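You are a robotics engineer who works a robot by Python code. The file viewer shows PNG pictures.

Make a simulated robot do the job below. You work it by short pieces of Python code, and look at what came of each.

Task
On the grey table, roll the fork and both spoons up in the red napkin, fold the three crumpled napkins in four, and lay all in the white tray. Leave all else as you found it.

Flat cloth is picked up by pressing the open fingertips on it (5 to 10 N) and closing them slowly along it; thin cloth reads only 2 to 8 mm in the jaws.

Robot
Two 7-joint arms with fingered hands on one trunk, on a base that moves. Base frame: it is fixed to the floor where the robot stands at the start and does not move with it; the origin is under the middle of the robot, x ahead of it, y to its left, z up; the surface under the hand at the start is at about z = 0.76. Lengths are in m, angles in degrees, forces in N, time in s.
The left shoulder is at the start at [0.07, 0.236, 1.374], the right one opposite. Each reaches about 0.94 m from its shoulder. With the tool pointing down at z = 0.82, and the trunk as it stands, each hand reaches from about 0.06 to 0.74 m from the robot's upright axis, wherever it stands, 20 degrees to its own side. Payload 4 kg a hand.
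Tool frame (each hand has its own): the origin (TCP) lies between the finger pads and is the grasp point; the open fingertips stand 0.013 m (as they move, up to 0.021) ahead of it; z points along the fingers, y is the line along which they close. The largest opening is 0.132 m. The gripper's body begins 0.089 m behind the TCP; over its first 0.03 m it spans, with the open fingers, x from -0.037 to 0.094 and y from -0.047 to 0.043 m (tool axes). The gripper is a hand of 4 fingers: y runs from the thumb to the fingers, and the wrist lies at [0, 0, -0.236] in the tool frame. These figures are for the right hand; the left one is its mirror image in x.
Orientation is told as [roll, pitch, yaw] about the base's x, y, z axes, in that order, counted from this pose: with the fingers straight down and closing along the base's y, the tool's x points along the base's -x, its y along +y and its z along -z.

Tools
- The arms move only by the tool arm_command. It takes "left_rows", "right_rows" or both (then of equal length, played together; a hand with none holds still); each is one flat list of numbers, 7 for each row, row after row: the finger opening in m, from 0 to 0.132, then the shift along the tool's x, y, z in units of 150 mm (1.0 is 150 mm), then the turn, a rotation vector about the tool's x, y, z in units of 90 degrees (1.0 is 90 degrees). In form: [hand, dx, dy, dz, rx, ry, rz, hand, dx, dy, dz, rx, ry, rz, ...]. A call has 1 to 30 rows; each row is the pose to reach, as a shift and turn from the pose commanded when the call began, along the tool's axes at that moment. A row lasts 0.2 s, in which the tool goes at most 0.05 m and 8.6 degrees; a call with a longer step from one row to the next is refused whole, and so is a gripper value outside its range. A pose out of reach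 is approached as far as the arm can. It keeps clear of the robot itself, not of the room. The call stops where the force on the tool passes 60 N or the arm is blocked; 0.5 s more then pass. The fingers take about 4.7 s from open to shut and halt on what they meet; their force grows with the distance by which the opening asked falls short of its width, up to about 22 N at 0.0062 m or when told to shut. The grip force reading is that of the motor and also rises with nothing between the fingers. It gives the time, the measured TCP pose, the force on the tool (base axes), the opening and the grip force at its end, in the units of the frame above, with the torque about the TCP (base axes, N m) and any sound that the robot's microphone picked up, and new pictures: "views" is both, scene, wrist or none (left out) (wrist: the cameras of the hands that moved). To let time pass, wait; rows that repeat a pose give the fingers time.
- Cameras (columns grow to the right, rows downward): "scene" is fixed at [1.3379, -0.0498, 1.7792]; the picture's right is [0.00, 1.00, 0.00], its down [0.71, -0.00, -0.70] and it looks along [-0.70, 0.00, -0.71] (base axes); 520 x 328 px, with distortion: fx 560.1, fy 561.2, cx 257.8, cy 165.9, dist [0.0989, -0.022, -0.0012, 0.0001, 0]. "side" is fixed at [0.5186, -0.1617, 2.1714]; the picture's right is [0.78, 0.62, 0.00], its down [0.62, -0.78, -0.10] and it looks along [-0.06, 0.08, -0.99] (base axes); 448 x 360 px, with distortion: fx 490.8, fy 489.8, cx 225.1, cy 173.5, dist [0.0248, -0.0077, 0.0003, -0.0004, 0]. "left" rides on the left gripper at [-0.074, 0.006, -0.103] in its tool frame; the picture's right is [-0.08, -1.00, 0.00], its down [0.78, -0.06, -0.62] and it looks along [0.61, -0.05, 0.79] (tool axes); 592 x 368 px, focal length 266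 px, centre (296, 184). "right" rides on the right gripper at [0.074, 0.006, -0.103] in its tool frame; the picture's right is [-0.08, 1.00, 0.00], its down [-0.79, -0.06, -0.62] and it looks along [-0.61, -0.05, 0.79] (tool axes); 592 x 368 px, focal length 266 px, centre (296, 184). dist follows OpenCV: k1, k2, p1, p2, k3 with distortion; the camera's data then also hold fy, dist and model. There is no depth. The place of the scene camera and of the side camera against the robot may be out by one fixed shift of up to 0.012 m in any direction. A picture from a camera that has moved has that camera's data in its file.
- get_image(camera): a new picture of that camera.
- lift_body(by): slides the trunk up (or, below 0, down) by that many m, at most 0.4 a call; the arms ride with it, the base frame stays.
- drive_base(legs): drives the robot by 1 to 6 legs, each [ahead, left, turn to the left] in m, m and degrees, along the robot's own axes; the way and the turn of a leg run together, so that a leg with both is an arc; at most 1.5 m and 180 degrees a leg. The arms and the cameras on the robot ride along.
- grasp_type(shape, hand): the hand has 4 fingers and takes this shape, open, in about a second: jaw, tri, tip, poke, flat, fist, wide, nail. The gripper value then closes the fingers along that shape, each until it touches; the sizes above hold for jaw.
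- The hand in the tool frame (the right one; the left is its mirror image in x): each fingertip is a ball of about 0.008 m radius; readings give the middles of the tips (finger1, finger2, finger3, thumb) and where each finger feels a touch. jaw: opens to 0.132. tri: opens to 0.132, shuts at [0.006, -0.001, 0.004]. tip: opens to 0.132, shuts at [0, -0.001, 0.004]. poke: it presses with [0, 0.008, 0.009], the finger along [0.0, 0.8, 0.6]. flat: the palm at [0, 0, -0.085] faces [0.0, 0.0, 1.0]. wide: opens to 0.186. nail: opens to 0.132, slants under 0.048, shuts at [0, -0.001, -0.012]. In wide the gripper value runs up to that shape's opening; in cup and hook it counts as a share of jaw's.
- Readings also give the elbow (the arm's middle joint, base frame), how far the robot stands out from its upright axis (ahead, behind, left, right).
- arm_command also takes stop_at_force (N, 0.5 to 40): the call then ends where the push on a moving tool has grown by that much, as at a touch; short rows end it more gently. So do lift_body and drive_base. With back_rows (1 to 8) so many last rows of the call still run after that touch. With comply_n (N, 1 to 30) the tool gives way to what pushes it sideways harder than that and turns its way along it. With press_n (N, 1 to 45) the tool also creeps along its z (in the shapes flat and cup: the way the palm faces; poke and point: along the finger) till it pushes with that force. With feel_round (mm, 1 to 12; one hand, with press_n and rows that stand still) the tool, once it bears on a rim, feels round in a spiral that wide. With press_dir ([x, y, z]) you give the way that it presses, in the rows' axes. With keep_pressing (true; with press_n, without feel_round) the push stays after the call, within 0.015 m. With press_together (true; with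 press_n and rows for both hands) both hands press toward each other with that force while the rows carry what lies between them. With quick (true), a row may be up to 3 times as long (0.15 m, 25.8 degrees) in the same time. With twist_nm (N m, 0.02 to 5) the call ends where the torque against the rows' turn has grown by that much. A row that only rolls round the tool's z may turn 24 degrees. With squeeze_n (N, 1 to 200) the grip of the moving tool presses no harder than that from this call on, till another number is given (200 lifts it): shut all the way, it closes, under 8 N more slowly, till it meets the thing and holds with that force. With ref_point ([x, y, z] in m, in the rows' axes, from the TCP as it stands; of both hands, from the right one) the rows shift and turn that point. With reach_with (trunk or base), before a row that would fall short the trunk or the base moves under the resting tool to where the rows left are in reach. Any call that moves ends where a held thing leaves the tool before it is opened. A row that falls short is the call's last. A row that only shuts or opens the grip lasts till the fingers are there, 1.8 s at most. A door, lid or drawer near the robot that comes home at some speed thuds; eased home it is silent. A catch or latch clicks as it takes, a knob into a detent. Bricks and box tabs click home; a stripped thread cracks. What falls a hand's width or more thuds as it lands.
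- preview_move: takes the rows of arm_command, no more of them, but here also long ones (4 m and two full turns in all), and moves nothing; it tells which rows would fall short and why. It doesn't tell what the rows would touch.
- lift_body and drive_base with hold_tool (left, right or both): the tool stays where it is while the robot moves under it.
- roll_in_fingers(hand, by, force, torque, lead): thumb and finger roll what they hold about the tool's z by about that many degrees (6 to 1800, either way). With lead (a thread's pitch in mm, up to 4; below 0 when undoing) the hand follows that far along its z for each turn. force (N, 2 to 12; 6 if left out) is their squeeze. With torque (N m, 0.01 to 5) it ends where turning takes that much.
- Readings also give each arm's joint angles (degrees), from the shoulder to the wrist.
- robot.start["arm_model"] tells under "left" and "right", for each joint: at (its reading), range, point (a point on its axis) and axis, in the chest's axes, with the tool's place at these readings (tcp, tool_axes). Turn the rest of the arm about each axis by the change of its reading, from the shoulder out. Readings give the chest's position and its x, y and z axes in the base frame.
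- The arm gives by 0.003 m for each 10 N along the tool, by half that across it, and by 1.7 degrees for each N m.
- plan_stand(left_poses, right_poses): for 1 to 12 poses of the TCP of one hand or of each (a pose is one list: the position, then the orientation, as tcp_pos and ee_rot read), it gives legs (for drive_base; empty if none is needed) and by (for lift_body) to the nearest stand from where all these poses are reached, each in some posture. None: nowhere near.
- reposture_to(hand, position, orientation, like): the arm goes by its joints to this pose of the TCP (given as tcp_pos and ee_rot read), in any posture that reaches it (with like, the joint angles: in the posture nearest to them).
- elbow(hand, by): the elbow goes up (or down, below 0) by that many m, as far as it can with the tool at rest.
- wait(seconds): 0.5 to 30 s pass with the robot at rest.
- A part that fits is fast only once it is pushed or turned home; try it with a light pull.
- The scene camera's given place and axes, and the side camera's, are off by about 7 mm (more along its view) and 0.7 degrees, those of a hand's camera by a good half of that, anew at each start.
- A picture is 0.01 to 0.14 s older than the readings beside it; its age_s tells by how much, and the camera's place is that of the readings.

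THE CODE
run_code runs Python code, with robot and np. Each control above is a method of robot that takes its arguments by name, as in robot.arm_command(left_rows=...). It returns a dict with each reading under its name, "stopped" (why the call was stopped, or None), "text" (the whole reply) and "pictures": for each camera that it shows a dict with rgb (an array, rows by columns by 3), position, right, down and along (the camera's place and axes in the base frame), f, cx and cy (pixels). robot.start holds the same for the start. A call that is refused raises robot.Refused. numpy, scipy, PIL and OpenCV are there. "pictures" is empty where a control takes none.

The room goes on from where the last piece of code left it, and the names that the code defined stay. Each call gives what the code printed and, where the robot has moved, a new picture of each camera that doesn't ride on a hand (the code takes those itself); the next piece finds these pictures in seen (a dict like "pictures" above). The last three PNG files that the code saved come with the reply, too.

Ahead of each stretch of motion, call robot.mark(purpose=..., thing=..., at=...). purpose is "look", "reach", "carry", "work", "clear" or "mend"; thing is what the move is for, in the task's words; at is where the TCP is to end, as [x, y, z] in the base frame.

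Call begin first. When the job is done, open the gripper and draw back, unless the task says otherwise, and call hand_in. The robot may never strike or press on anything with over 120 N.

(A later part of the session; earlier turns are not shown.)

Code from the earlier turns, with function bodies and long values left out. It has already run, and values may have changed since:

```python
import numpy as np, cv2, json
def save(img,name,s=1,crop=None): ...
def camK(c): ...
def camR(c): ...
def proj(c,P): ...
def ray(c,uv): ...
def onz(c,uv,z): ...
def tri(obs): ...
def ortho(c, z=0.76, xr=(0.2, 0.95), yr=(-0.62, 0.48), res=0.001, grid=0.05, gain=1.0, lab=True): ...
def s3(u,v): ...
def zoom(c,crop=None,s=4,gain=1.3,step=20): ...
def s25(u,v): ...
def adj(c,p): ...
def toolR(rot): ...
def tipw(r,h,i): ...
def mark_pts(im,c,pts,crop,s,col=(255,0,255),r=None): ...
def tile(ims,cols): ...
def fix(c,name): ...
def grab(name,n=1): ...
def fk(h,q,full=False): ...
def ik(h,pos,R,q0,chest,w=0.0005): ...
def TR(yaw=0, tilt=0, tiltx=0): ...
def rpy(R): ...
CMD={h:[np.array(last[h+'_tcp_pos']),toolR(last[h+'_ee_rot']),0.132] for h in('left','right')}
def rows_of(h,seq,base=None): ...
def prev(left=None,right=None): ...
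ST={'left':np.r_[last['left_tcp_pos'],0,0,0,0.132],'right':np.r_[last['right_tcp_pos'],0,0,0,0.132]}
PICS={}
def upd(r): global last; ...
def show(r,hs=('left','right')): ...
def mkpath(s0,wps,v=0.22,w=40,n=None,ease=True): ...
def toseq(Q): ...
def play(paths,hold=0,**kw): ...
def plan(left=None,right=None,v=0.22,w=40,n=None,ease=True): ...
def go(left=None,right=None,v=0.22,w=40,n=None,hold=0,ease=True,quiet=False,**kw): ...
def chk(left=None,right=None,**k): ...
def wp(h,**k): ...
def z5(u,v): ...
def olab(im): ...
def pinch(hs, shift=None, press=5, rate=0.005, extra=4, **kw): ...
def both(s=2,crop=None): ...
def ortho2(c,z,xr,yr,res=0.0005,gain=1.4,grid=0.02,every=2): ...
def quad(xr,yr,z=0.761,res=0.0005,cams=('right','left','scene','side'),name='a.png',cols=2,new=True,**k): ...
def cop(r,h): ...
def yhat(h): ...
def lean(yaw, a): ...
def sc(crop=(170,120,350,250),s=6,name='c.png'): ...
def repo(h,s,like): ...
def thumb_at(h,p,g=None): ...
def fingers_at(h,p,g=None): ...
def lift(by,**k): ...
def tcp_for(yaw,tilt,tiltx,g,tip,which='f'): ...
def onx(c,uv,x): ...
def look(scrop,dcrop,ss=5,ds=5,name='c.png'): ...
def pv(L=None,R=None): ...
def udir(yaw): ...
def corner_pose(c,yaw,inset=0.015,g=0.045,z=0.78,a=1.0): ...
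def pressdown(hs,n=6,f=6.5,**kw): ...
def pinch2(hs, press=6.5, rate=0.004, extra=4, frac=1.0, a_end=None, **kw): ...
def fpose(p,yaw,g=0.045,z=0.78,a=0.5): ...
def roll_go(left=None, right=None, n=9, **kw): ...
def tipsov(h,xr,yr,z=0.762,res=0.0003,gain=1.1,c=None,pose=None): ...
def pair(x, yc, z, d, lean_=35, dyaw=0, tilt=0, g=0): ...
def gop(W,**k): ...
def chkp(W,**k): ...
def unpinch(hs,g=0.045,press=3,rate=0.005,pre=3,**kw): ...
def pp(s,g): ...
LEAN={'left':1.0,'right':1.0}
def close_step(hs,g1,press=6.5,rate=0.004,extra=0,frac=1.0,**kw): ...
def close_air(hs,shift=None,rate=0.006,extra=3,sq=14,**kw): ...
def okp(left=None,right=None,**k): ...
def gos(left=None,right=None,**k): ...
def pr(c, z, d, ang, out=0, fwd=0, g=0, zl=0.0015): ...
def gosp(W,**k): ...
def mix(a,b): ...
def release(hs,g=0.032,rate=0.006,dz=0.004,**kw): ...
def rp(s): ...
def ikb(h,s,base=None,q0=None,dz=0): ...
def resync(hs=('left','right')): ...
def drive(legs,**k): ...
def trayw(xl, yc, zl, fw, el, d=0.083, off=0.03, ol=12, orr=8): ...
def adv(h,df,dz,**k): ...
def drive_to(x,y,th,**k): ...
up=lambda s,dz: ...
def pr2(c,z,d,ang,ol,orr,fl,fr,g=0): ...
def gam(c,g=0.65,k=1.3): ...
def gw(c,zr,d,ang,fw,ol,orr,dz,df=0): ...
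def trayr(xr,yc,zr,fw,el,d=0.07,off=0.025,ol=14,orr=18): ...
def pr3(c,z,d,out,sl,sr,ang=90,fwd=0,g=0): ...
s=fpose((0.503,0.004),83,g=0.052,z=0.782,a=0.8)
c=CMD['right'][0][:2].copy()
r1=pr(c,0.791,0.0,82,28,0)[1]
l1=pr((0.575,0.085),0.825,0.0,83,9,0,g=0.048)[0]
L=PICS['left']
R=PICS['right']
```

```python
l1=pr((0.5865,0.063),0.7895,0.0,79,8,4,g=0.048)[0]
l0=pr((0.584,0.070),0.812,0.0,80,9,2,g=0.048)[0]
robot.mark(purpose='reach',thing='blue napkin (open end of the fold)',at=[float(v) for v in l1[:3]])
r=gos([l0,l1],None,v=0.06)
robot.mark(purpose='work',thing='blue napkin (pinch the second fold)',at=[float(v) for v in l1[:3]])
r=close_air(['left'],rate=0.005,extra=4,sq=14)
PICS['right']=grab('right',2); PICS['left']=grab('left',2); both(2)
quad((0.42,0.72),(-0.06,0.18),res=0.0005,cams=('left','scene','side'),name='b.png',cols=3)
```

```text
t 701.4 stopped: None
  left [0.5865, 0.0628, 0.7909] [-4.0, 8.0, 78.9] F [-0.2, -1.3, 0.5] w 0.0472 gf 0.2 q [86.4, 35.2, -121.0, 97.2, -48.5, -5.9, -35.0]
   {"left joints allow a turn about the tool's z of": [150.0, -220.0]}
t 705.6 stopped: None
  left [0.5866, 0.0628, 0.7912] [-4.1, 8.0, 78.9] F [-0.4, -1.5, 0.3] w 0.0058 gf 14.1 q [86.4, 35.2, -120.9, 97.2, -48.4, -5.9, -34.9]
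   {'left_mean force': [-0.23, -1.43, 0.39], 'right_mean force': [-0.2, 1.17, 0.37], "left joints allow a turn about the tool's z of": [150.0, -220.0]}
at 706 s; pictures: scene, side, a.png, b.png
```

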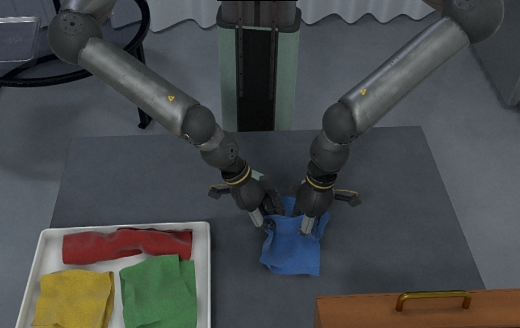

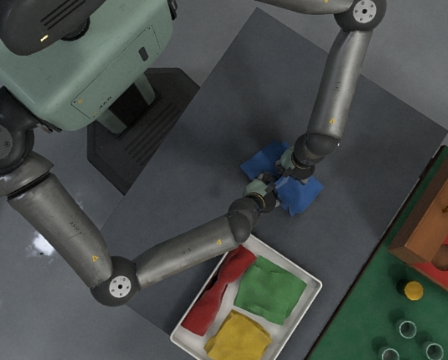

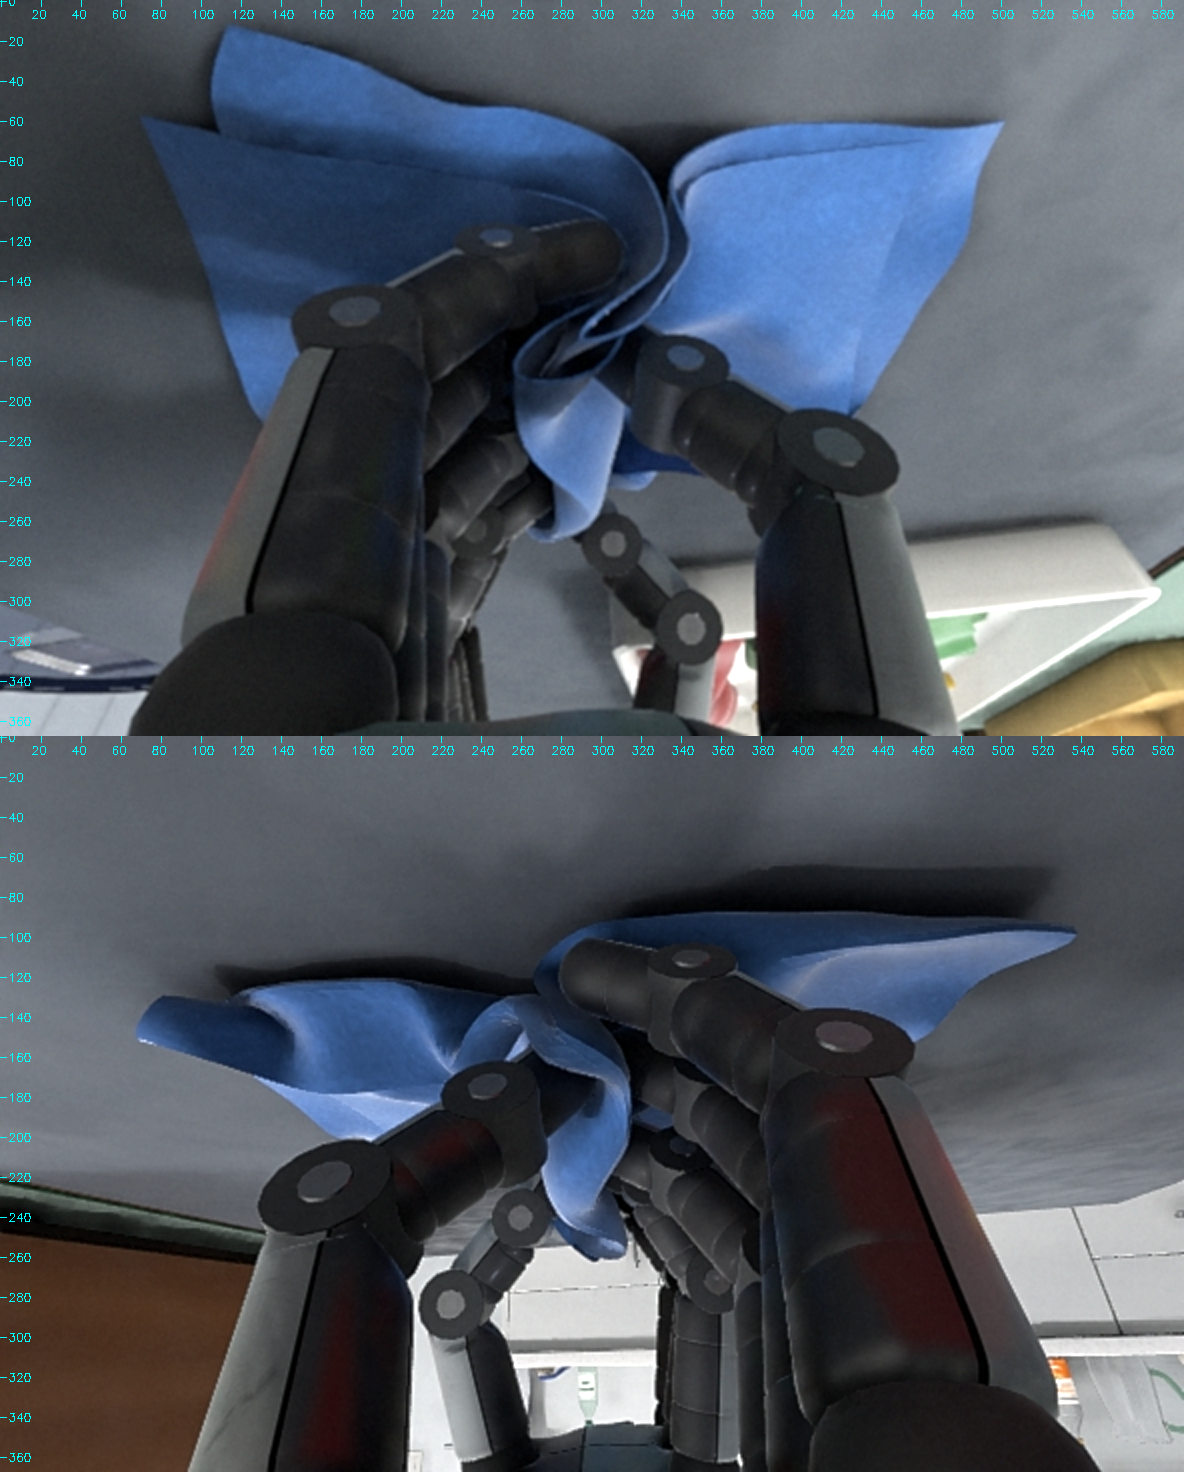

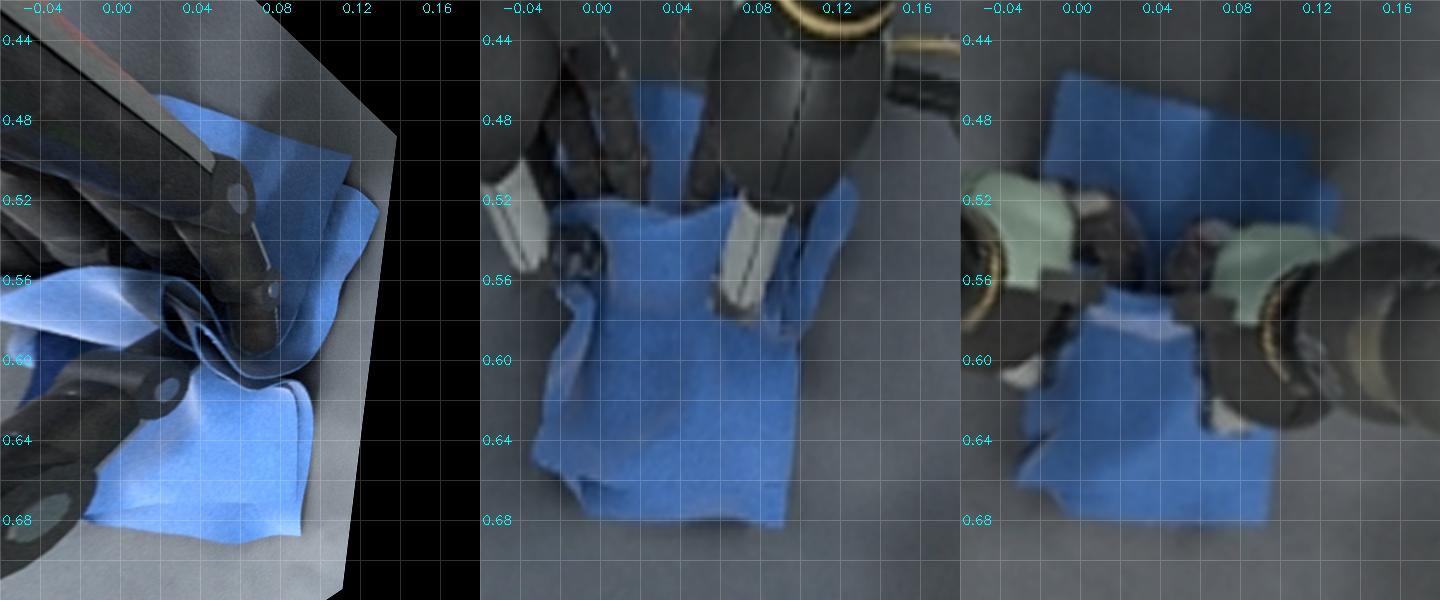

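```python
print(ST)
cc=(ST['left'][:2]+ST['right'][:2])/2; dd=ST['left'][:2]-ST['right'][:2]; print(cc,np.linalg.norm(dd),np.degrees(np.arctan2(dd[1],dd[0])))
robot.mark(purpose='work',thing='blue napkin (second fold)',at=[0.58,-0.045,0.925])
W=[gw((0.574,0.028),0.835,0.071,80,1,9,26,-0.004,df=-0.010),gw((0.585,-0.01),0.925,0.072,86,0,14,22,-0.008,df=-0.003)]
print(np.round(W,3))
r=gosp(W,v=0.12)
PICS['right']=grab('right',2); PICS['left']=grab('left',2); both(2)
look((220,150,330,270),(190,230,330,360),7,6)
```

```text
{'left': array([ 5.86500000e-01,  6.30000000e-02,  7.91000000e-01, -2.81178161e+02,
       -2.36811366e+00, -8.60367382e+00,  0.00000000e+00]), 'right': array([ 5.62100000e-01, -3.20000000e-03,  7.91000000e-01,  8.29263156e+01,
       -3.74624965e+00,  2.77683693e+01,  0.00000000e+00])}
[0.5743 0.0299] 0.07055352578007702 69.76711932017757
[[[ 5.90000e-01  6.10000e-02  8.32000e-01 -2.79954e+02  5.84000e-01
   -9.03500e+00  0.00000e+00]
  [ 5.68000e-01 -7.00000e-03  8.35000e-01  8.11900e+01 -5.25300e+00
    2.55150e+01  0.00000e+00]]

 [[ 5.91000e-01  2.60000e-02  9.18000e-01 -2.73882e+02  9.67000e-01
   -1.39670e+01  0.00000e+00]
  [ 5.82000e-01 -4.60000e-02  9.25000e-01  8.62900e+01 -1.49700e+00
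    2.19520e+01  0.00000e+00]]]
t 707.8 stopped: None
  left [0.5899, 0.0259, 0.9194] [-0.2, 14.0, 85.7] F [-0.1, -2.1, 0.3] w 0.0034 gf 14.0 q [97.5, 38.2, -112.7, 104.4, -58.0, 6.3, -22.1]
  right [0.5818, -0.046, 0.925] [-0.1, -22.2, 86.1] F [0.0, 1.7, 0.2] w 0.0034 gf 11.8 q [85.3, 19.1, -96.6, 92.7, -61.0, 2.1, -19.2]
   {"left joints allow a turn about the tool's z of": [160.0, -200.0], "right joints allow a turn about the tool's z of": [200.0, -180.0]}
at 709 s; pictures: scene, side, a.png, c.png
```

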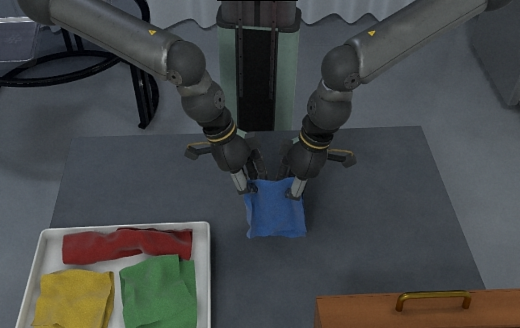

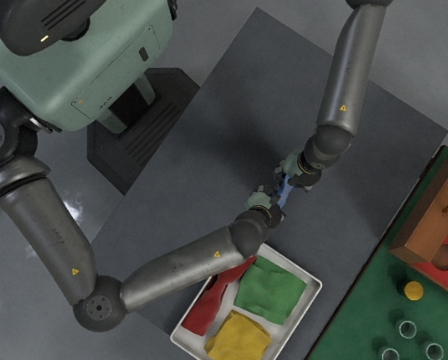

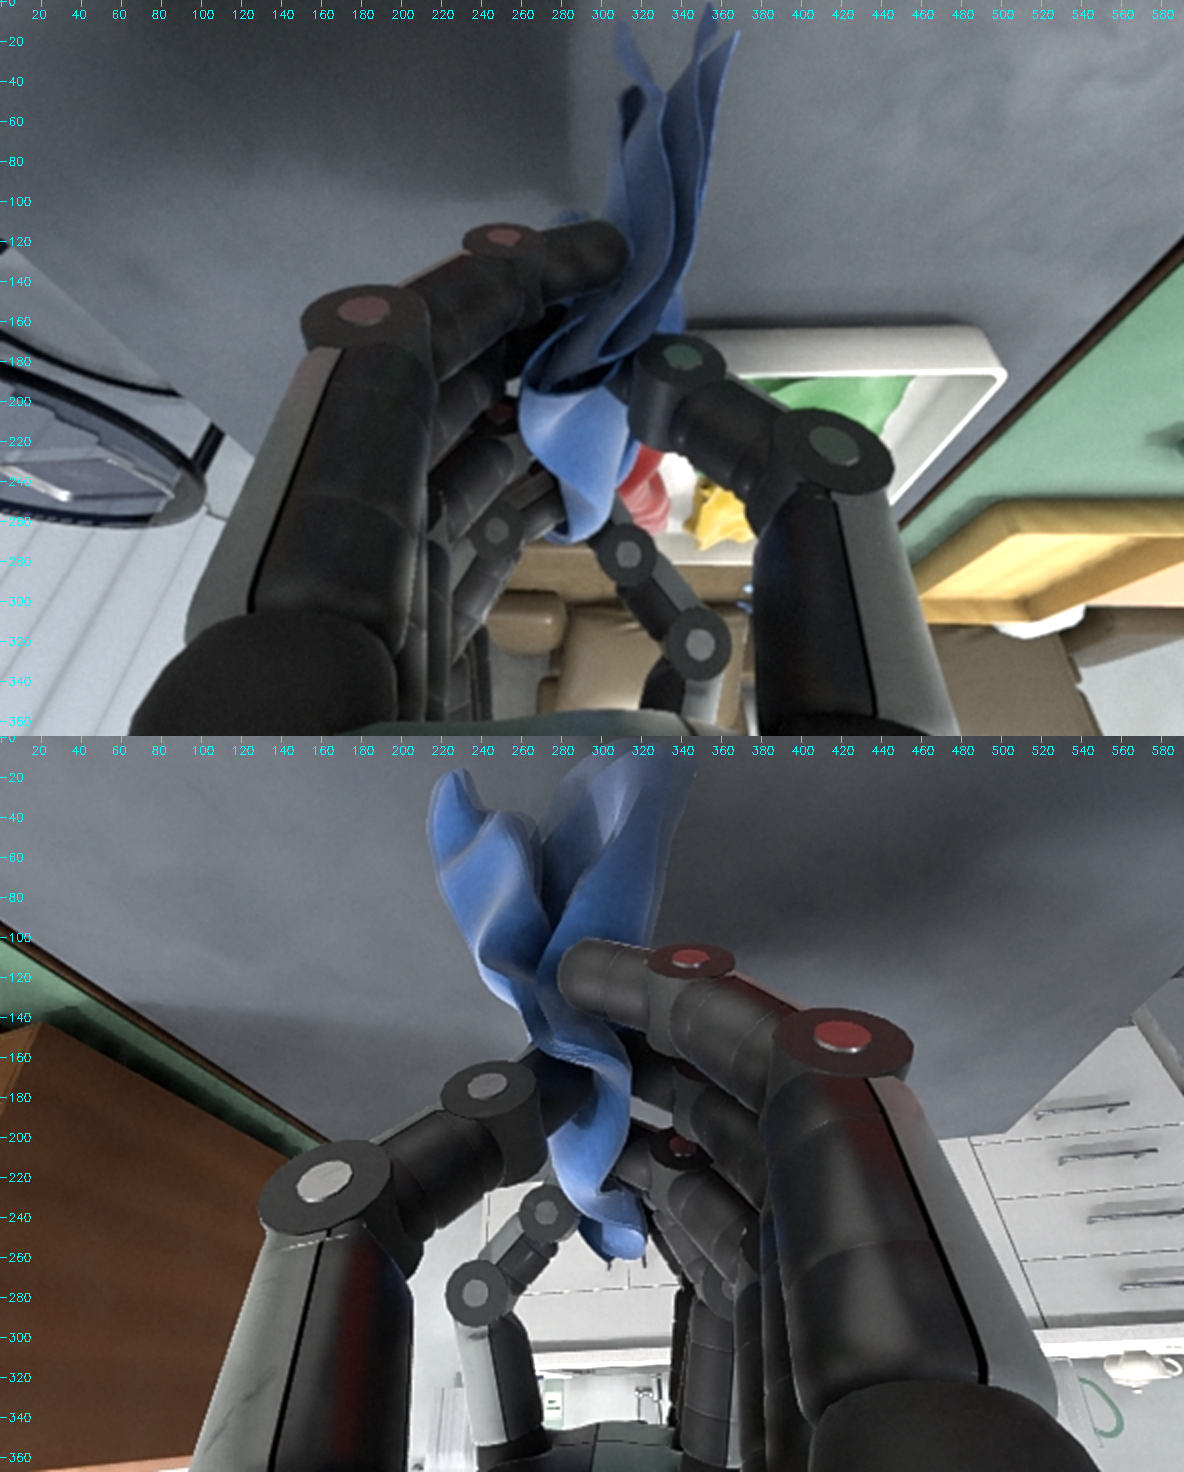

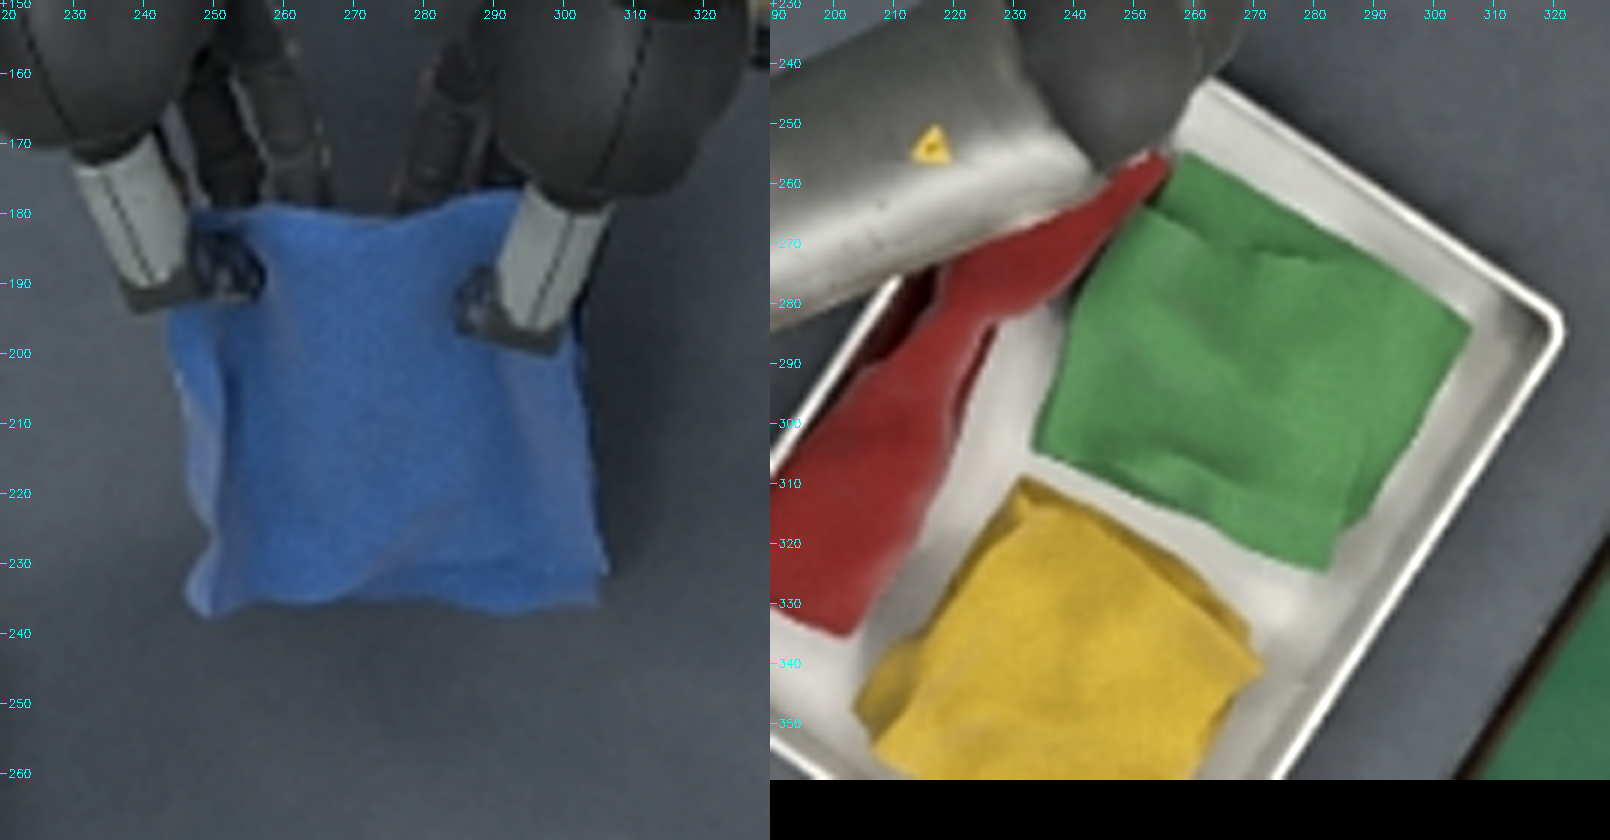

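```python
yc=-0.246
tb=lambda xr,zr,fw,el,**k: trayr(xr,yc,zr,fw,el,d=0.072,off=0.008,**k)
WT=[gw((0.605,-0.09),0.96,0.072,89,6,14,22,-0.008),trayr(0.69,-0.20,0.965,16,90,d=0.072,off=0.008,orr=22),tb(0.775,0.95,28,90,orr=20),tb(0.812,0.918,36,90)]
robot.mark(purpose='carry',thing='blue napkin',at=[0.70,-0.285,0.805])
r=gosp(WT,v=0.15)
PICS['right']=grab('right',2); PICS['left']=grab('left',2); both(2)
look((90,220,230,328),(210,230,340,360),7,6)
```

```text
t 713.2 stopped: None
  left [0.8082, -0.2065, 0.9107] [-35.9, 11.4, 89.7] F [-0.1, -3.1, 1.0] w 0.0034 gf 14.2 q [89.2, -7.2, -118.6, 52.6, -44.3, -14.8, -16.9]
  right [0.8112, -0.2787, 0.9191] [-35.8, -14.6, 98.1] F [-1.5, 2.8, -0.2] w 0.0034 gf 12.0 q [83.3, 33.6, -101.7, 71.2, -35.2, -3.5, -62.7]
   {"left joints allow a turn about the tool's z of": [180.0, -310.0], "right joints allow a turn about the tool's z of": [360.0, -140.0]}
at 713 s; pictures: scene, side, a.png, c.png
```

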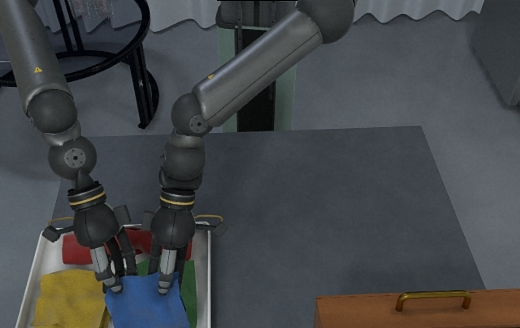

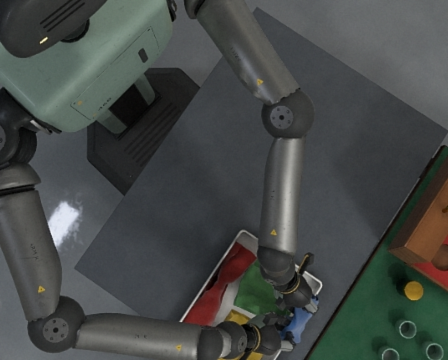

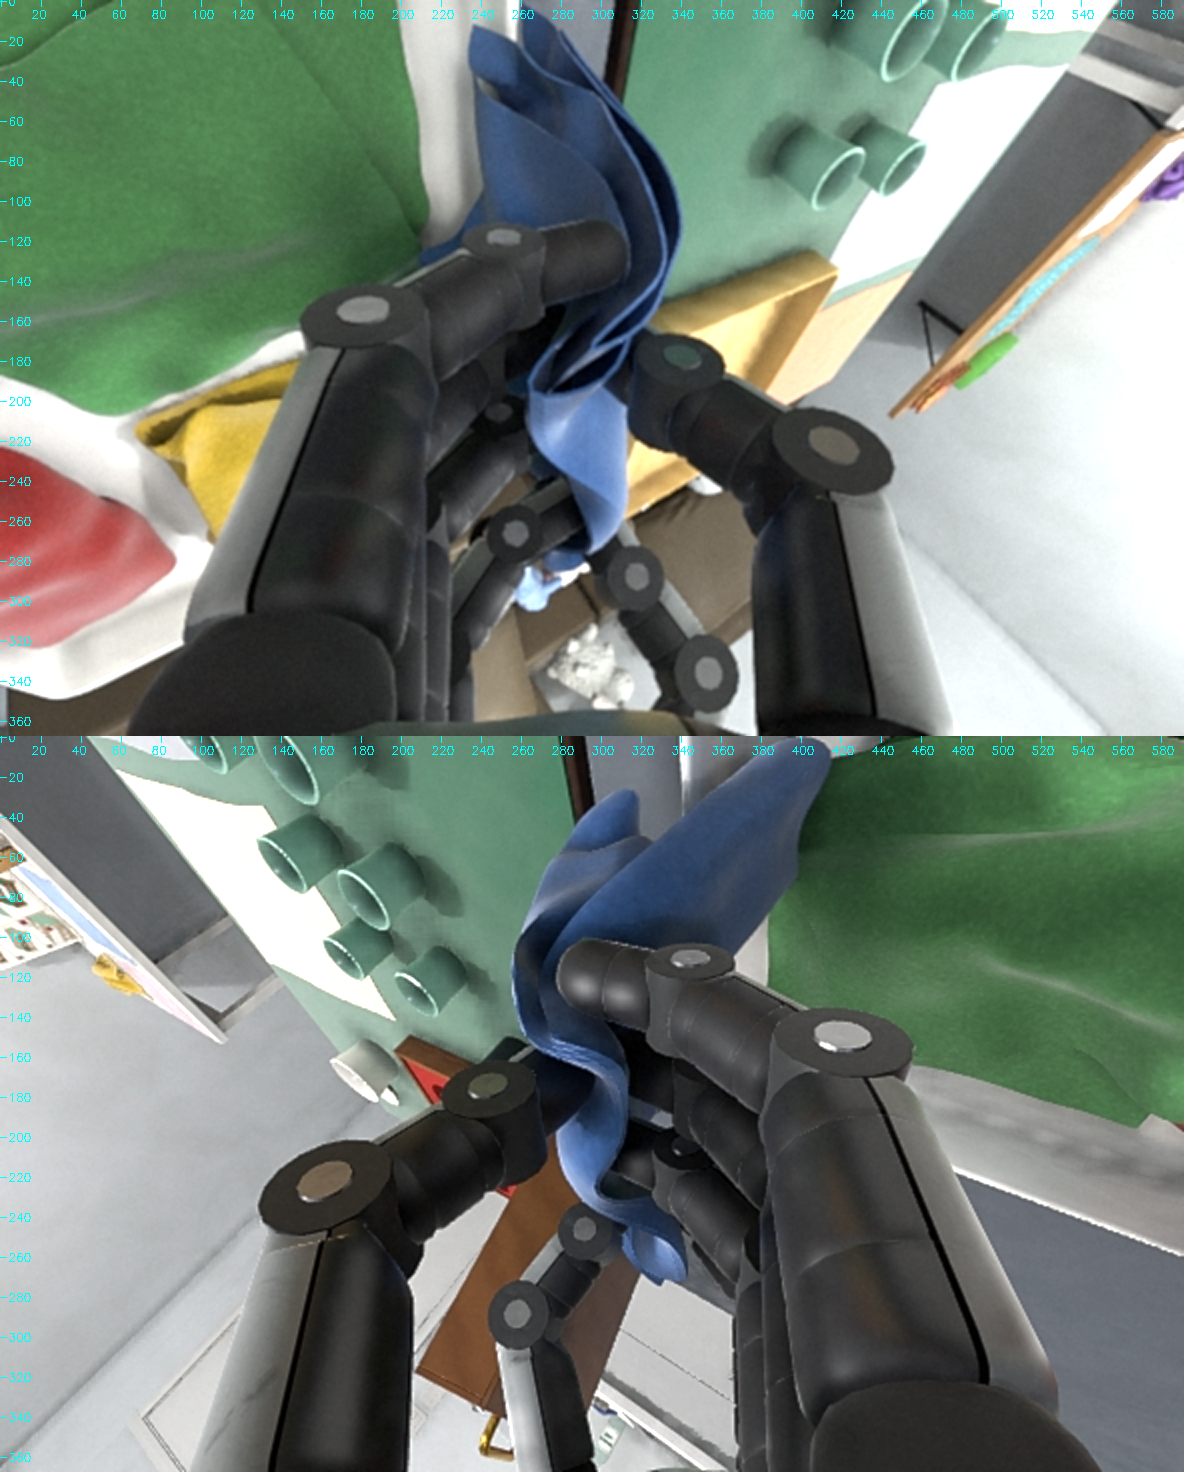

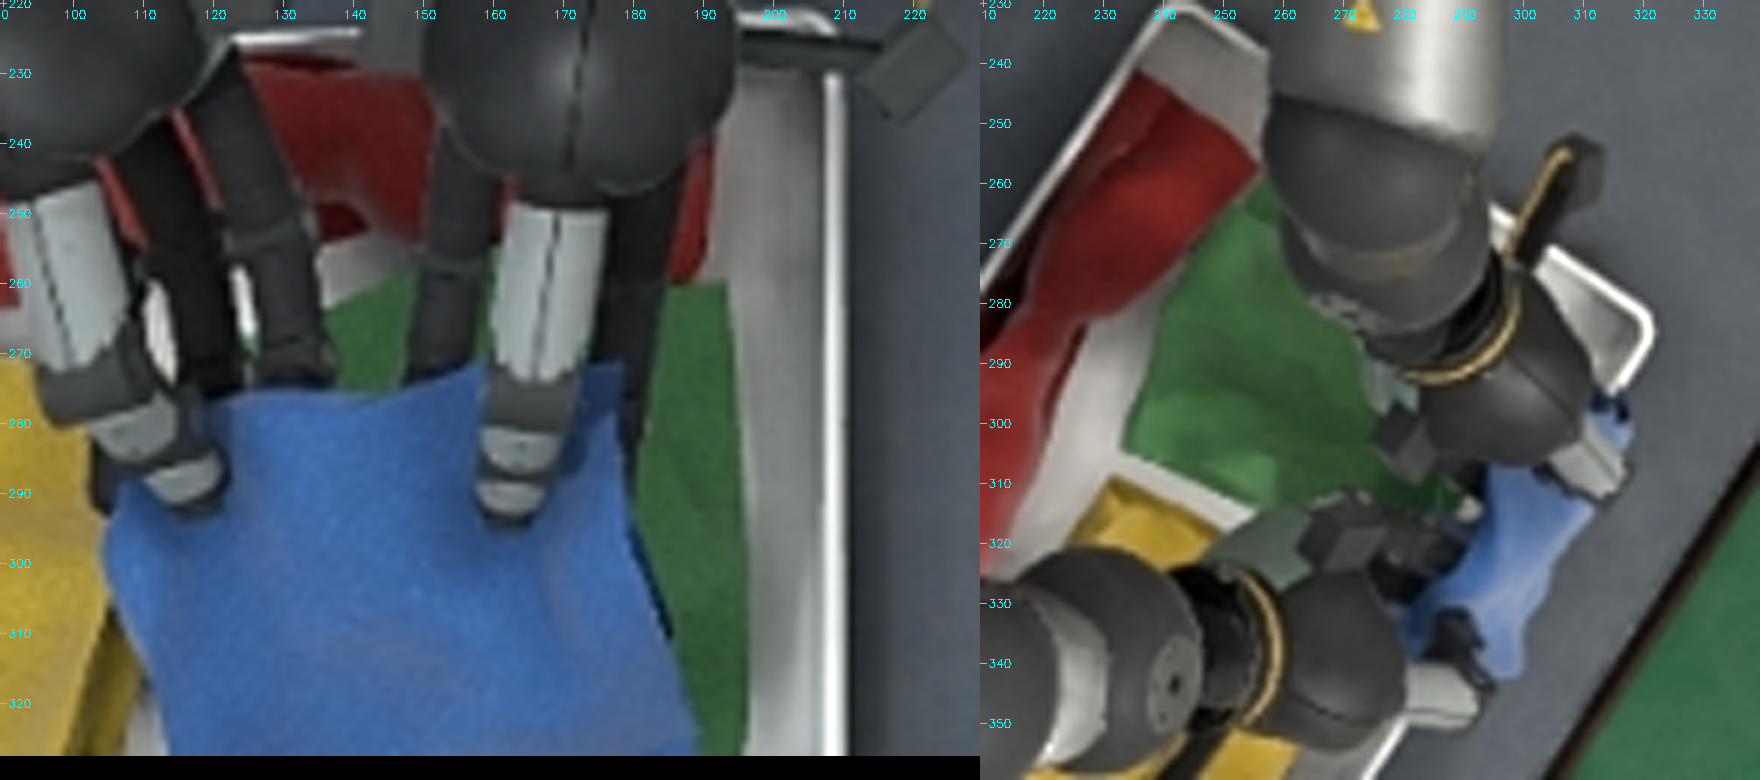

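```python
L=PICS['left'];R=PICS['right'];S=PICS['scene'];D=PICS['side']
for nm,o in [('near crease end',[(L,(209,128)),(R,(418,-3))]),('far crease end',[(R,(313,27)),(D,(299,342))]),('left corners',[(L,(262,10)),(D,(318,299))]),('green far right',[(L,(213,108)),(D,(282,325))]),('green far left',[(R,(388,170)),(D,(306,284))])]:
    p,e=tri(o); print(nm,p.round(3),np.round(e,4))
for px in [(235,14),(262,10)]: print(px,[onz(L,px,z)[0].round(3).tolist() for z in (0.79,0.80,0.81,0.82)])
print([onz(R,(415,0),z)[0].round(3).tolist() for z in (0.79,0.80,0.81,0.82)])
print([onz(L,(209,128),z)[0].round(3).tolist() for z in (0.79,0.80,0.81,0.82)])
save(np.hstack([zoom(L,(180,0,360,160),5,1.2,10),zoom(R,(250,0,430,160),5,1.1,10)]),'a.png')
```

```text
near crease end [ 0.819 -0.293  0.757] [0.0057 0.0057]
far crease end [ 0.872 -0.29   0.809] [0.0043 0.0043]
left corners [ 0.849 -0.172  0.803] [0.0015 0.0015]
green far right [ 0.835 -0.291  0.73 ] [0.0054 0.0054]
green far left [ 0.797 -0.159  0.8  ] [0.0038 0.0038]
(235, 14) [[0.835, -0.18, 0.79], [0.83, -0.176, 0.8], [0.825, -0.173, 0.81], [0.82, -0.169, 0.82]]
(262, 10) [[0.855, -0.177, 0.79], [0.849, -0.174, 0.8], [0.843, -0.171, 0.81], [0.837, -0.167, 0.82]]
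[[0.806, -0.306, 0.79], [0.804, -0.309, 0.8], [0.801, -0.313, 0.81], [0.799, -0.317, 0.82]]
[[0.812, -0.267, 0.79], [0.809, -0.259, 0.8], [0.805, -0.251, 0.81], [0.801, -0.243, 0.82]]
at 713 s; pictures: a.png
```

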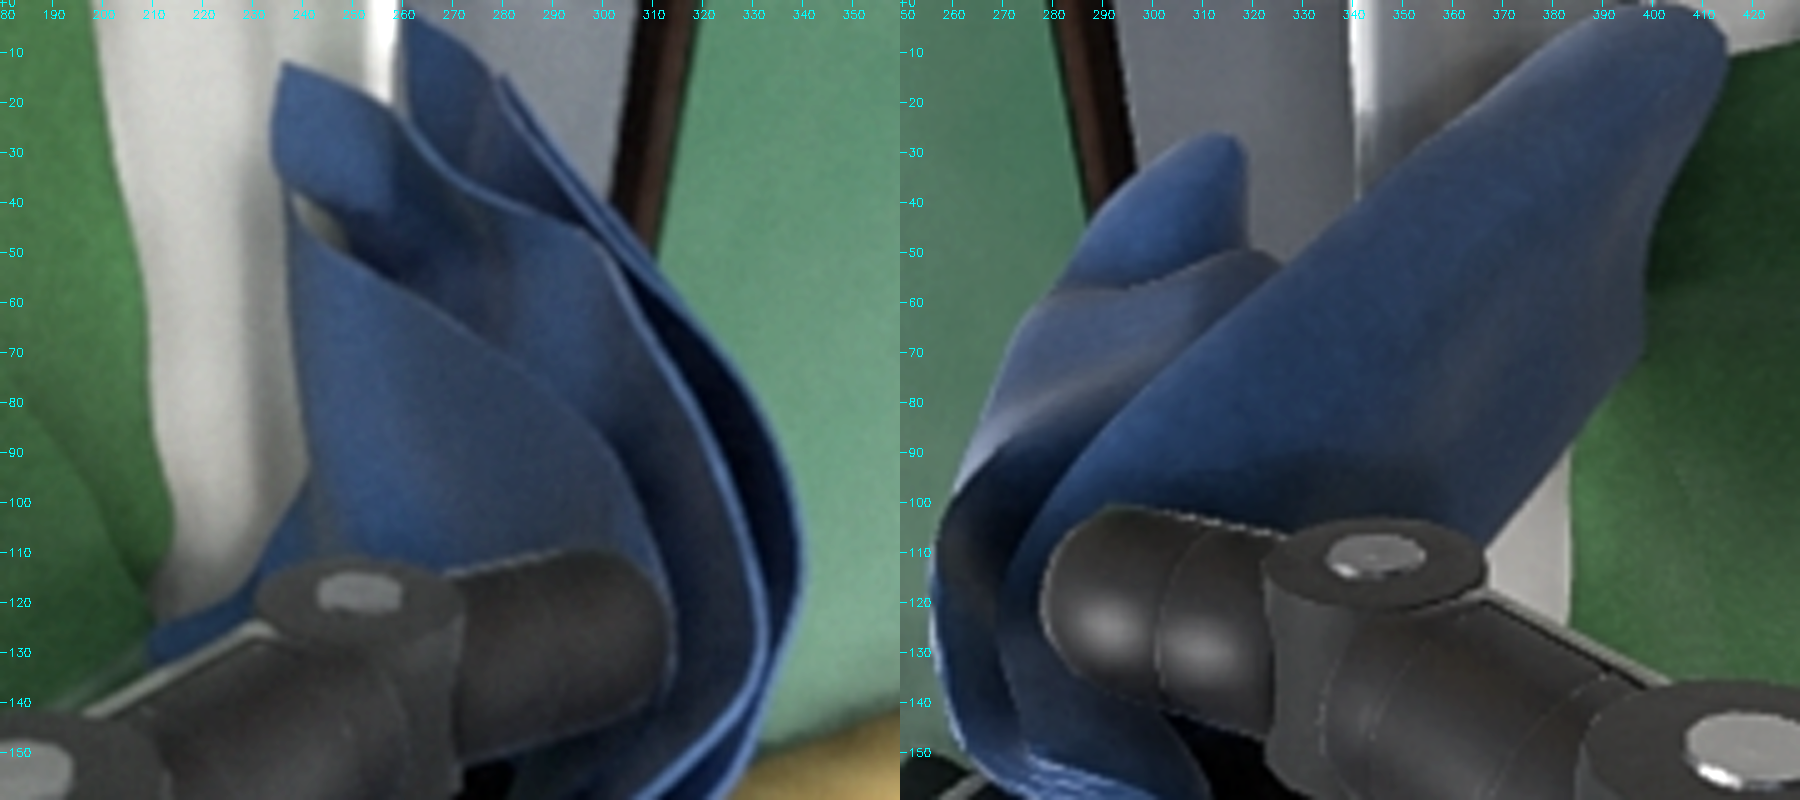

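```python
tb=lambda xr,zr,fw,el,**k: trayr(xr,yc,zr,fw,el,d=0.0695,off=0.006,**k)
W=[tb(0.812,0.900,36,90),tb(0.804,0.887,36,84),tb(0.778,0.877,34,66),tb(0.745,0.851,31,46)]
r=gosp(W,v=0.07)
PICS['right']=grab('right',2); PICS['left']=grab('left',2); both(2)
look((90,220,230,328),(210,230,340,360),7,6)
```

```text
t 715.7 stopped: None
  left [0.7449, -0.2117, 0.8478] [-31.1, 12.0, 89.7] F [-0.3, -2.2, 0.4] w 0.0034 gf 14.0 q [85.1, -5.9, -119.7, 60.0, -43.2, -18.1, -12.6]
  right [0.7452, -0.282, 0.8514] [-31.3, -15.5, 97.6] F [-0.7, 1.6, 0.3] w 0.0032 gf 11.7 q [77.5, 38.5, -103.0, 79.0, -32.8, -6.7, -62.7]
   {"left joints allow a turn about the tool's z of": [180.0, -300.0], "right joints allow a turn about the tool's z of": [340.0, -130.0]}
at 716 s; pictures: scene, side, a.png, c.png
```

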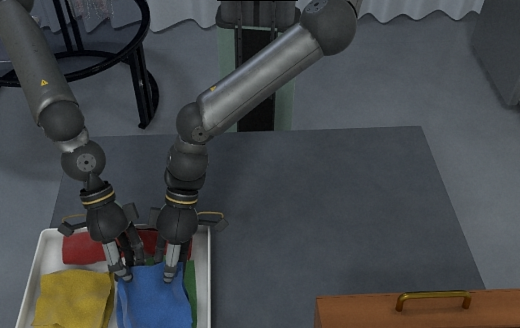

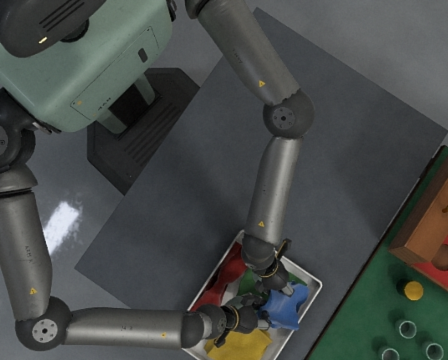

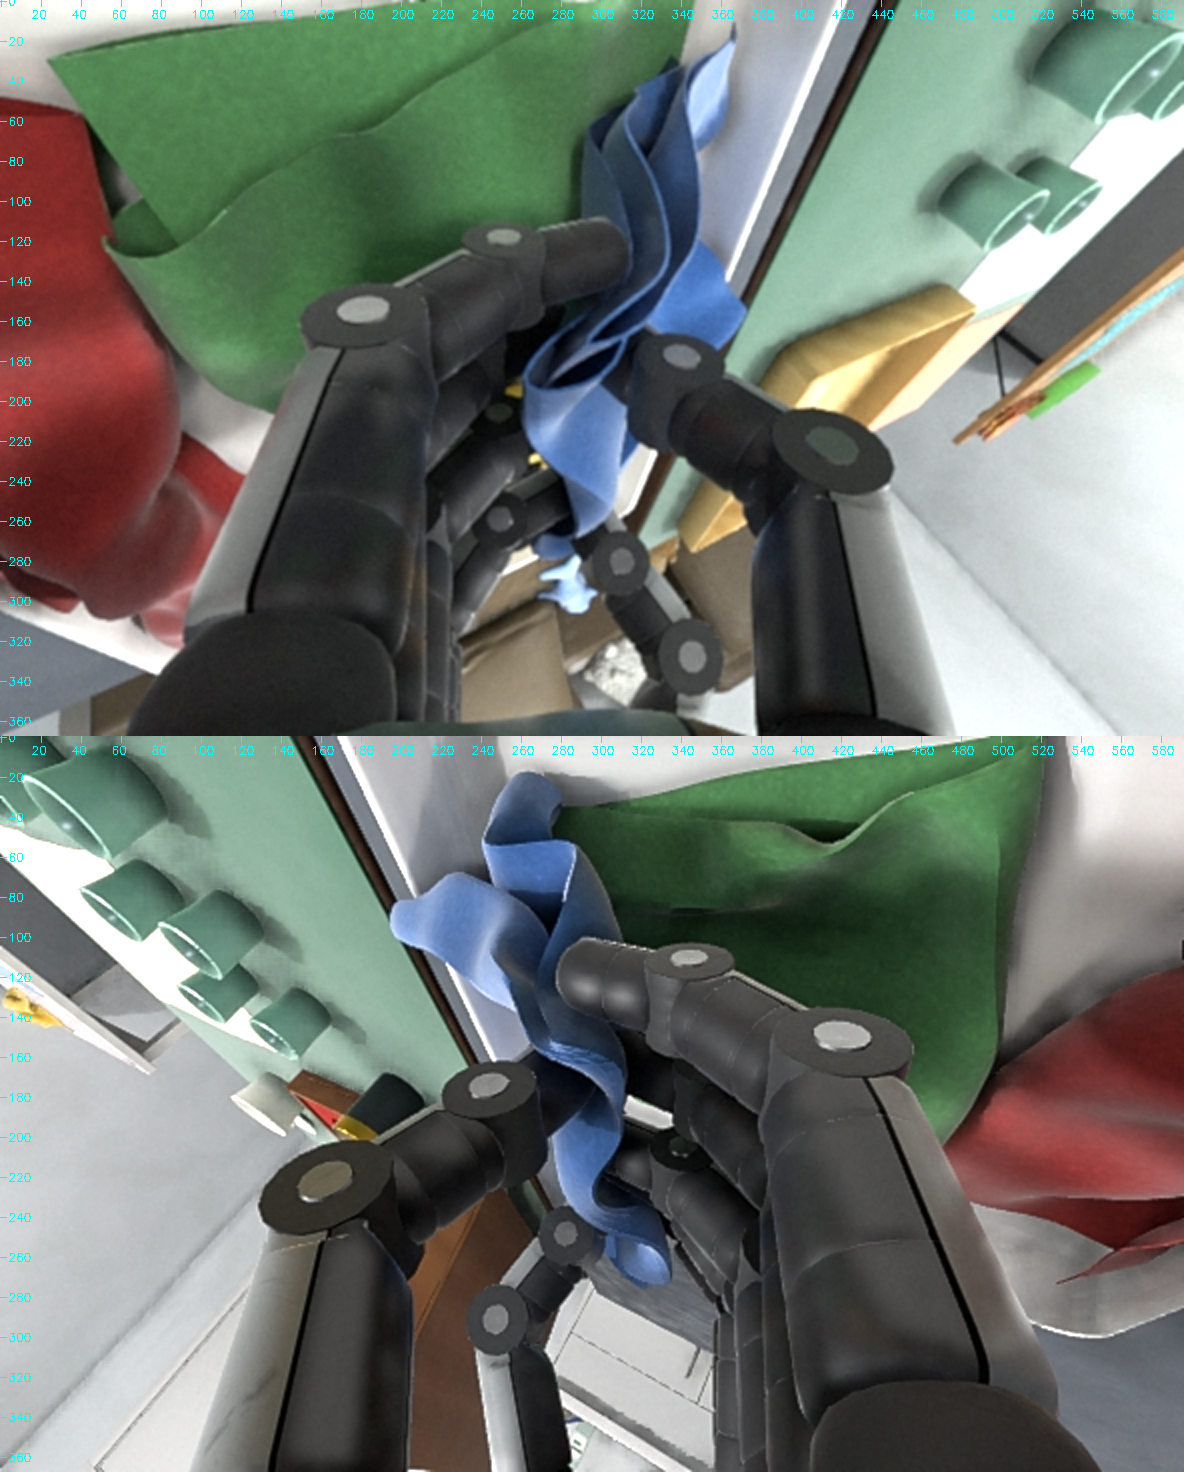

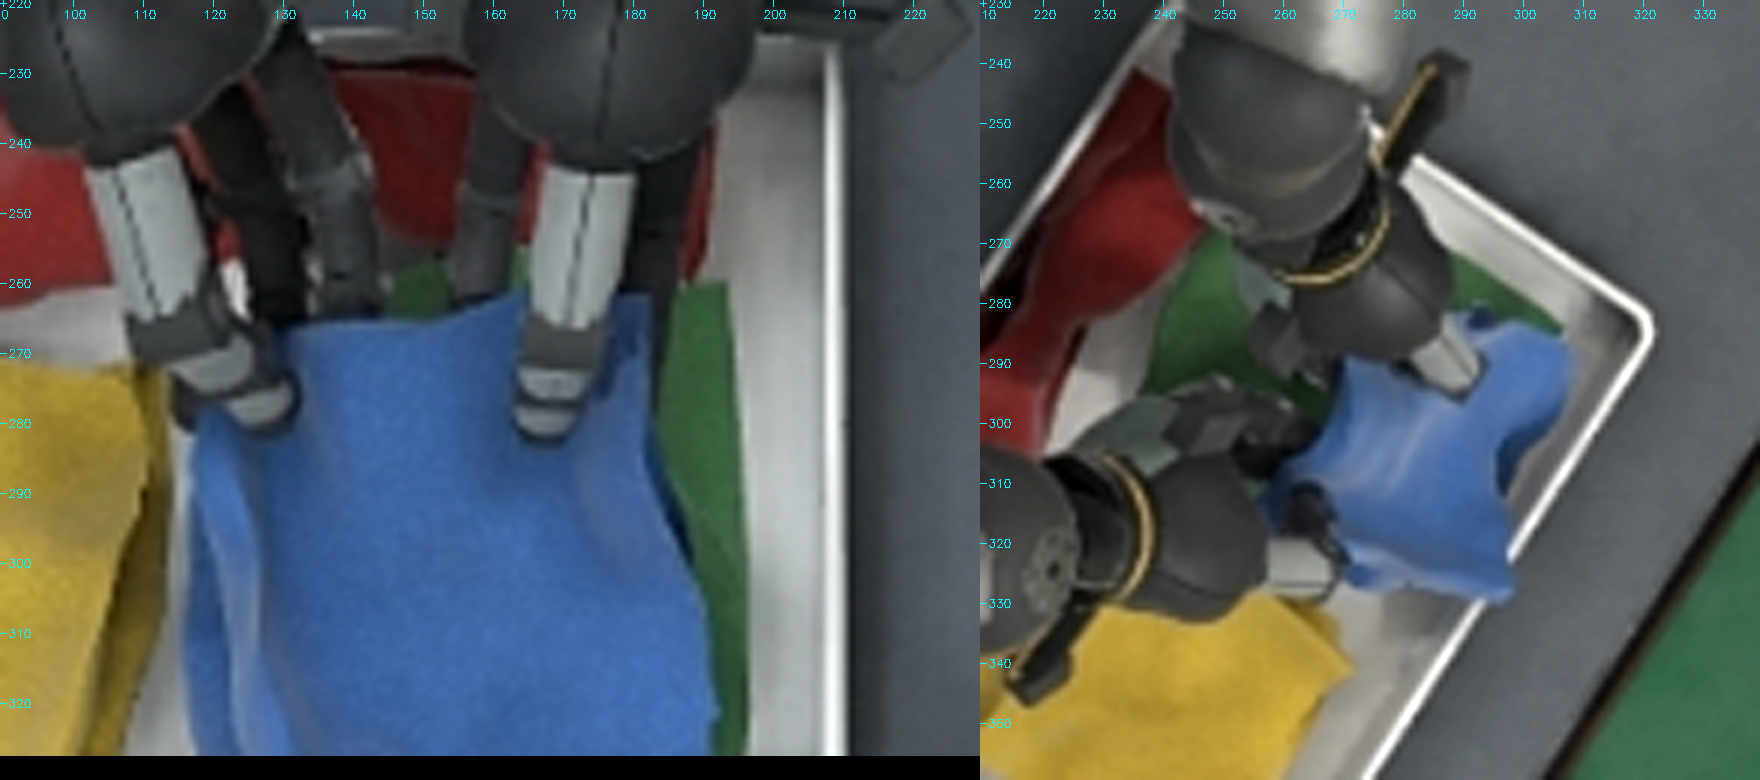

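```python
W=[tb(0.716,0.824,27,22,ol=12,orr=16),tb(0.695,0.806,24,8,ol=10,orr=14)]
r=gosp(W,v=0.07)
PICS['right']=grab('right',2); PICS['left']=grab('left',2); both(2)
look((90,220,230,328),(210,230,340,360),7,6)
```

```text
t 717.4 stopped: None
  left [0.6971, -0.2151, 0.8074] [-24.0, 9.4, 91.4] F [0.0, -1.6, 0.3] w 0.0034 gf 14.0 q [81.3, -8.5, -118.8, 57.9, -47.9, -15.2, -11.3]
  right [0.6954, -0.2841, 0.8057] [-24.0, -12.8, 96.1] F [-0.7, 1.2, 0.3] w 0.003 gf 12.1 q [76.4, 38.0, -106.5, 81.3, -36.5, -8.5, -59.9]
   {"left joints allow a turn about the tool's z of": [180.0, -300.0], "right joints allow a turn about the tool's z of": [340.0, -130.0]}
at 719 s; pictures: scene, side, a.png, c.png
```

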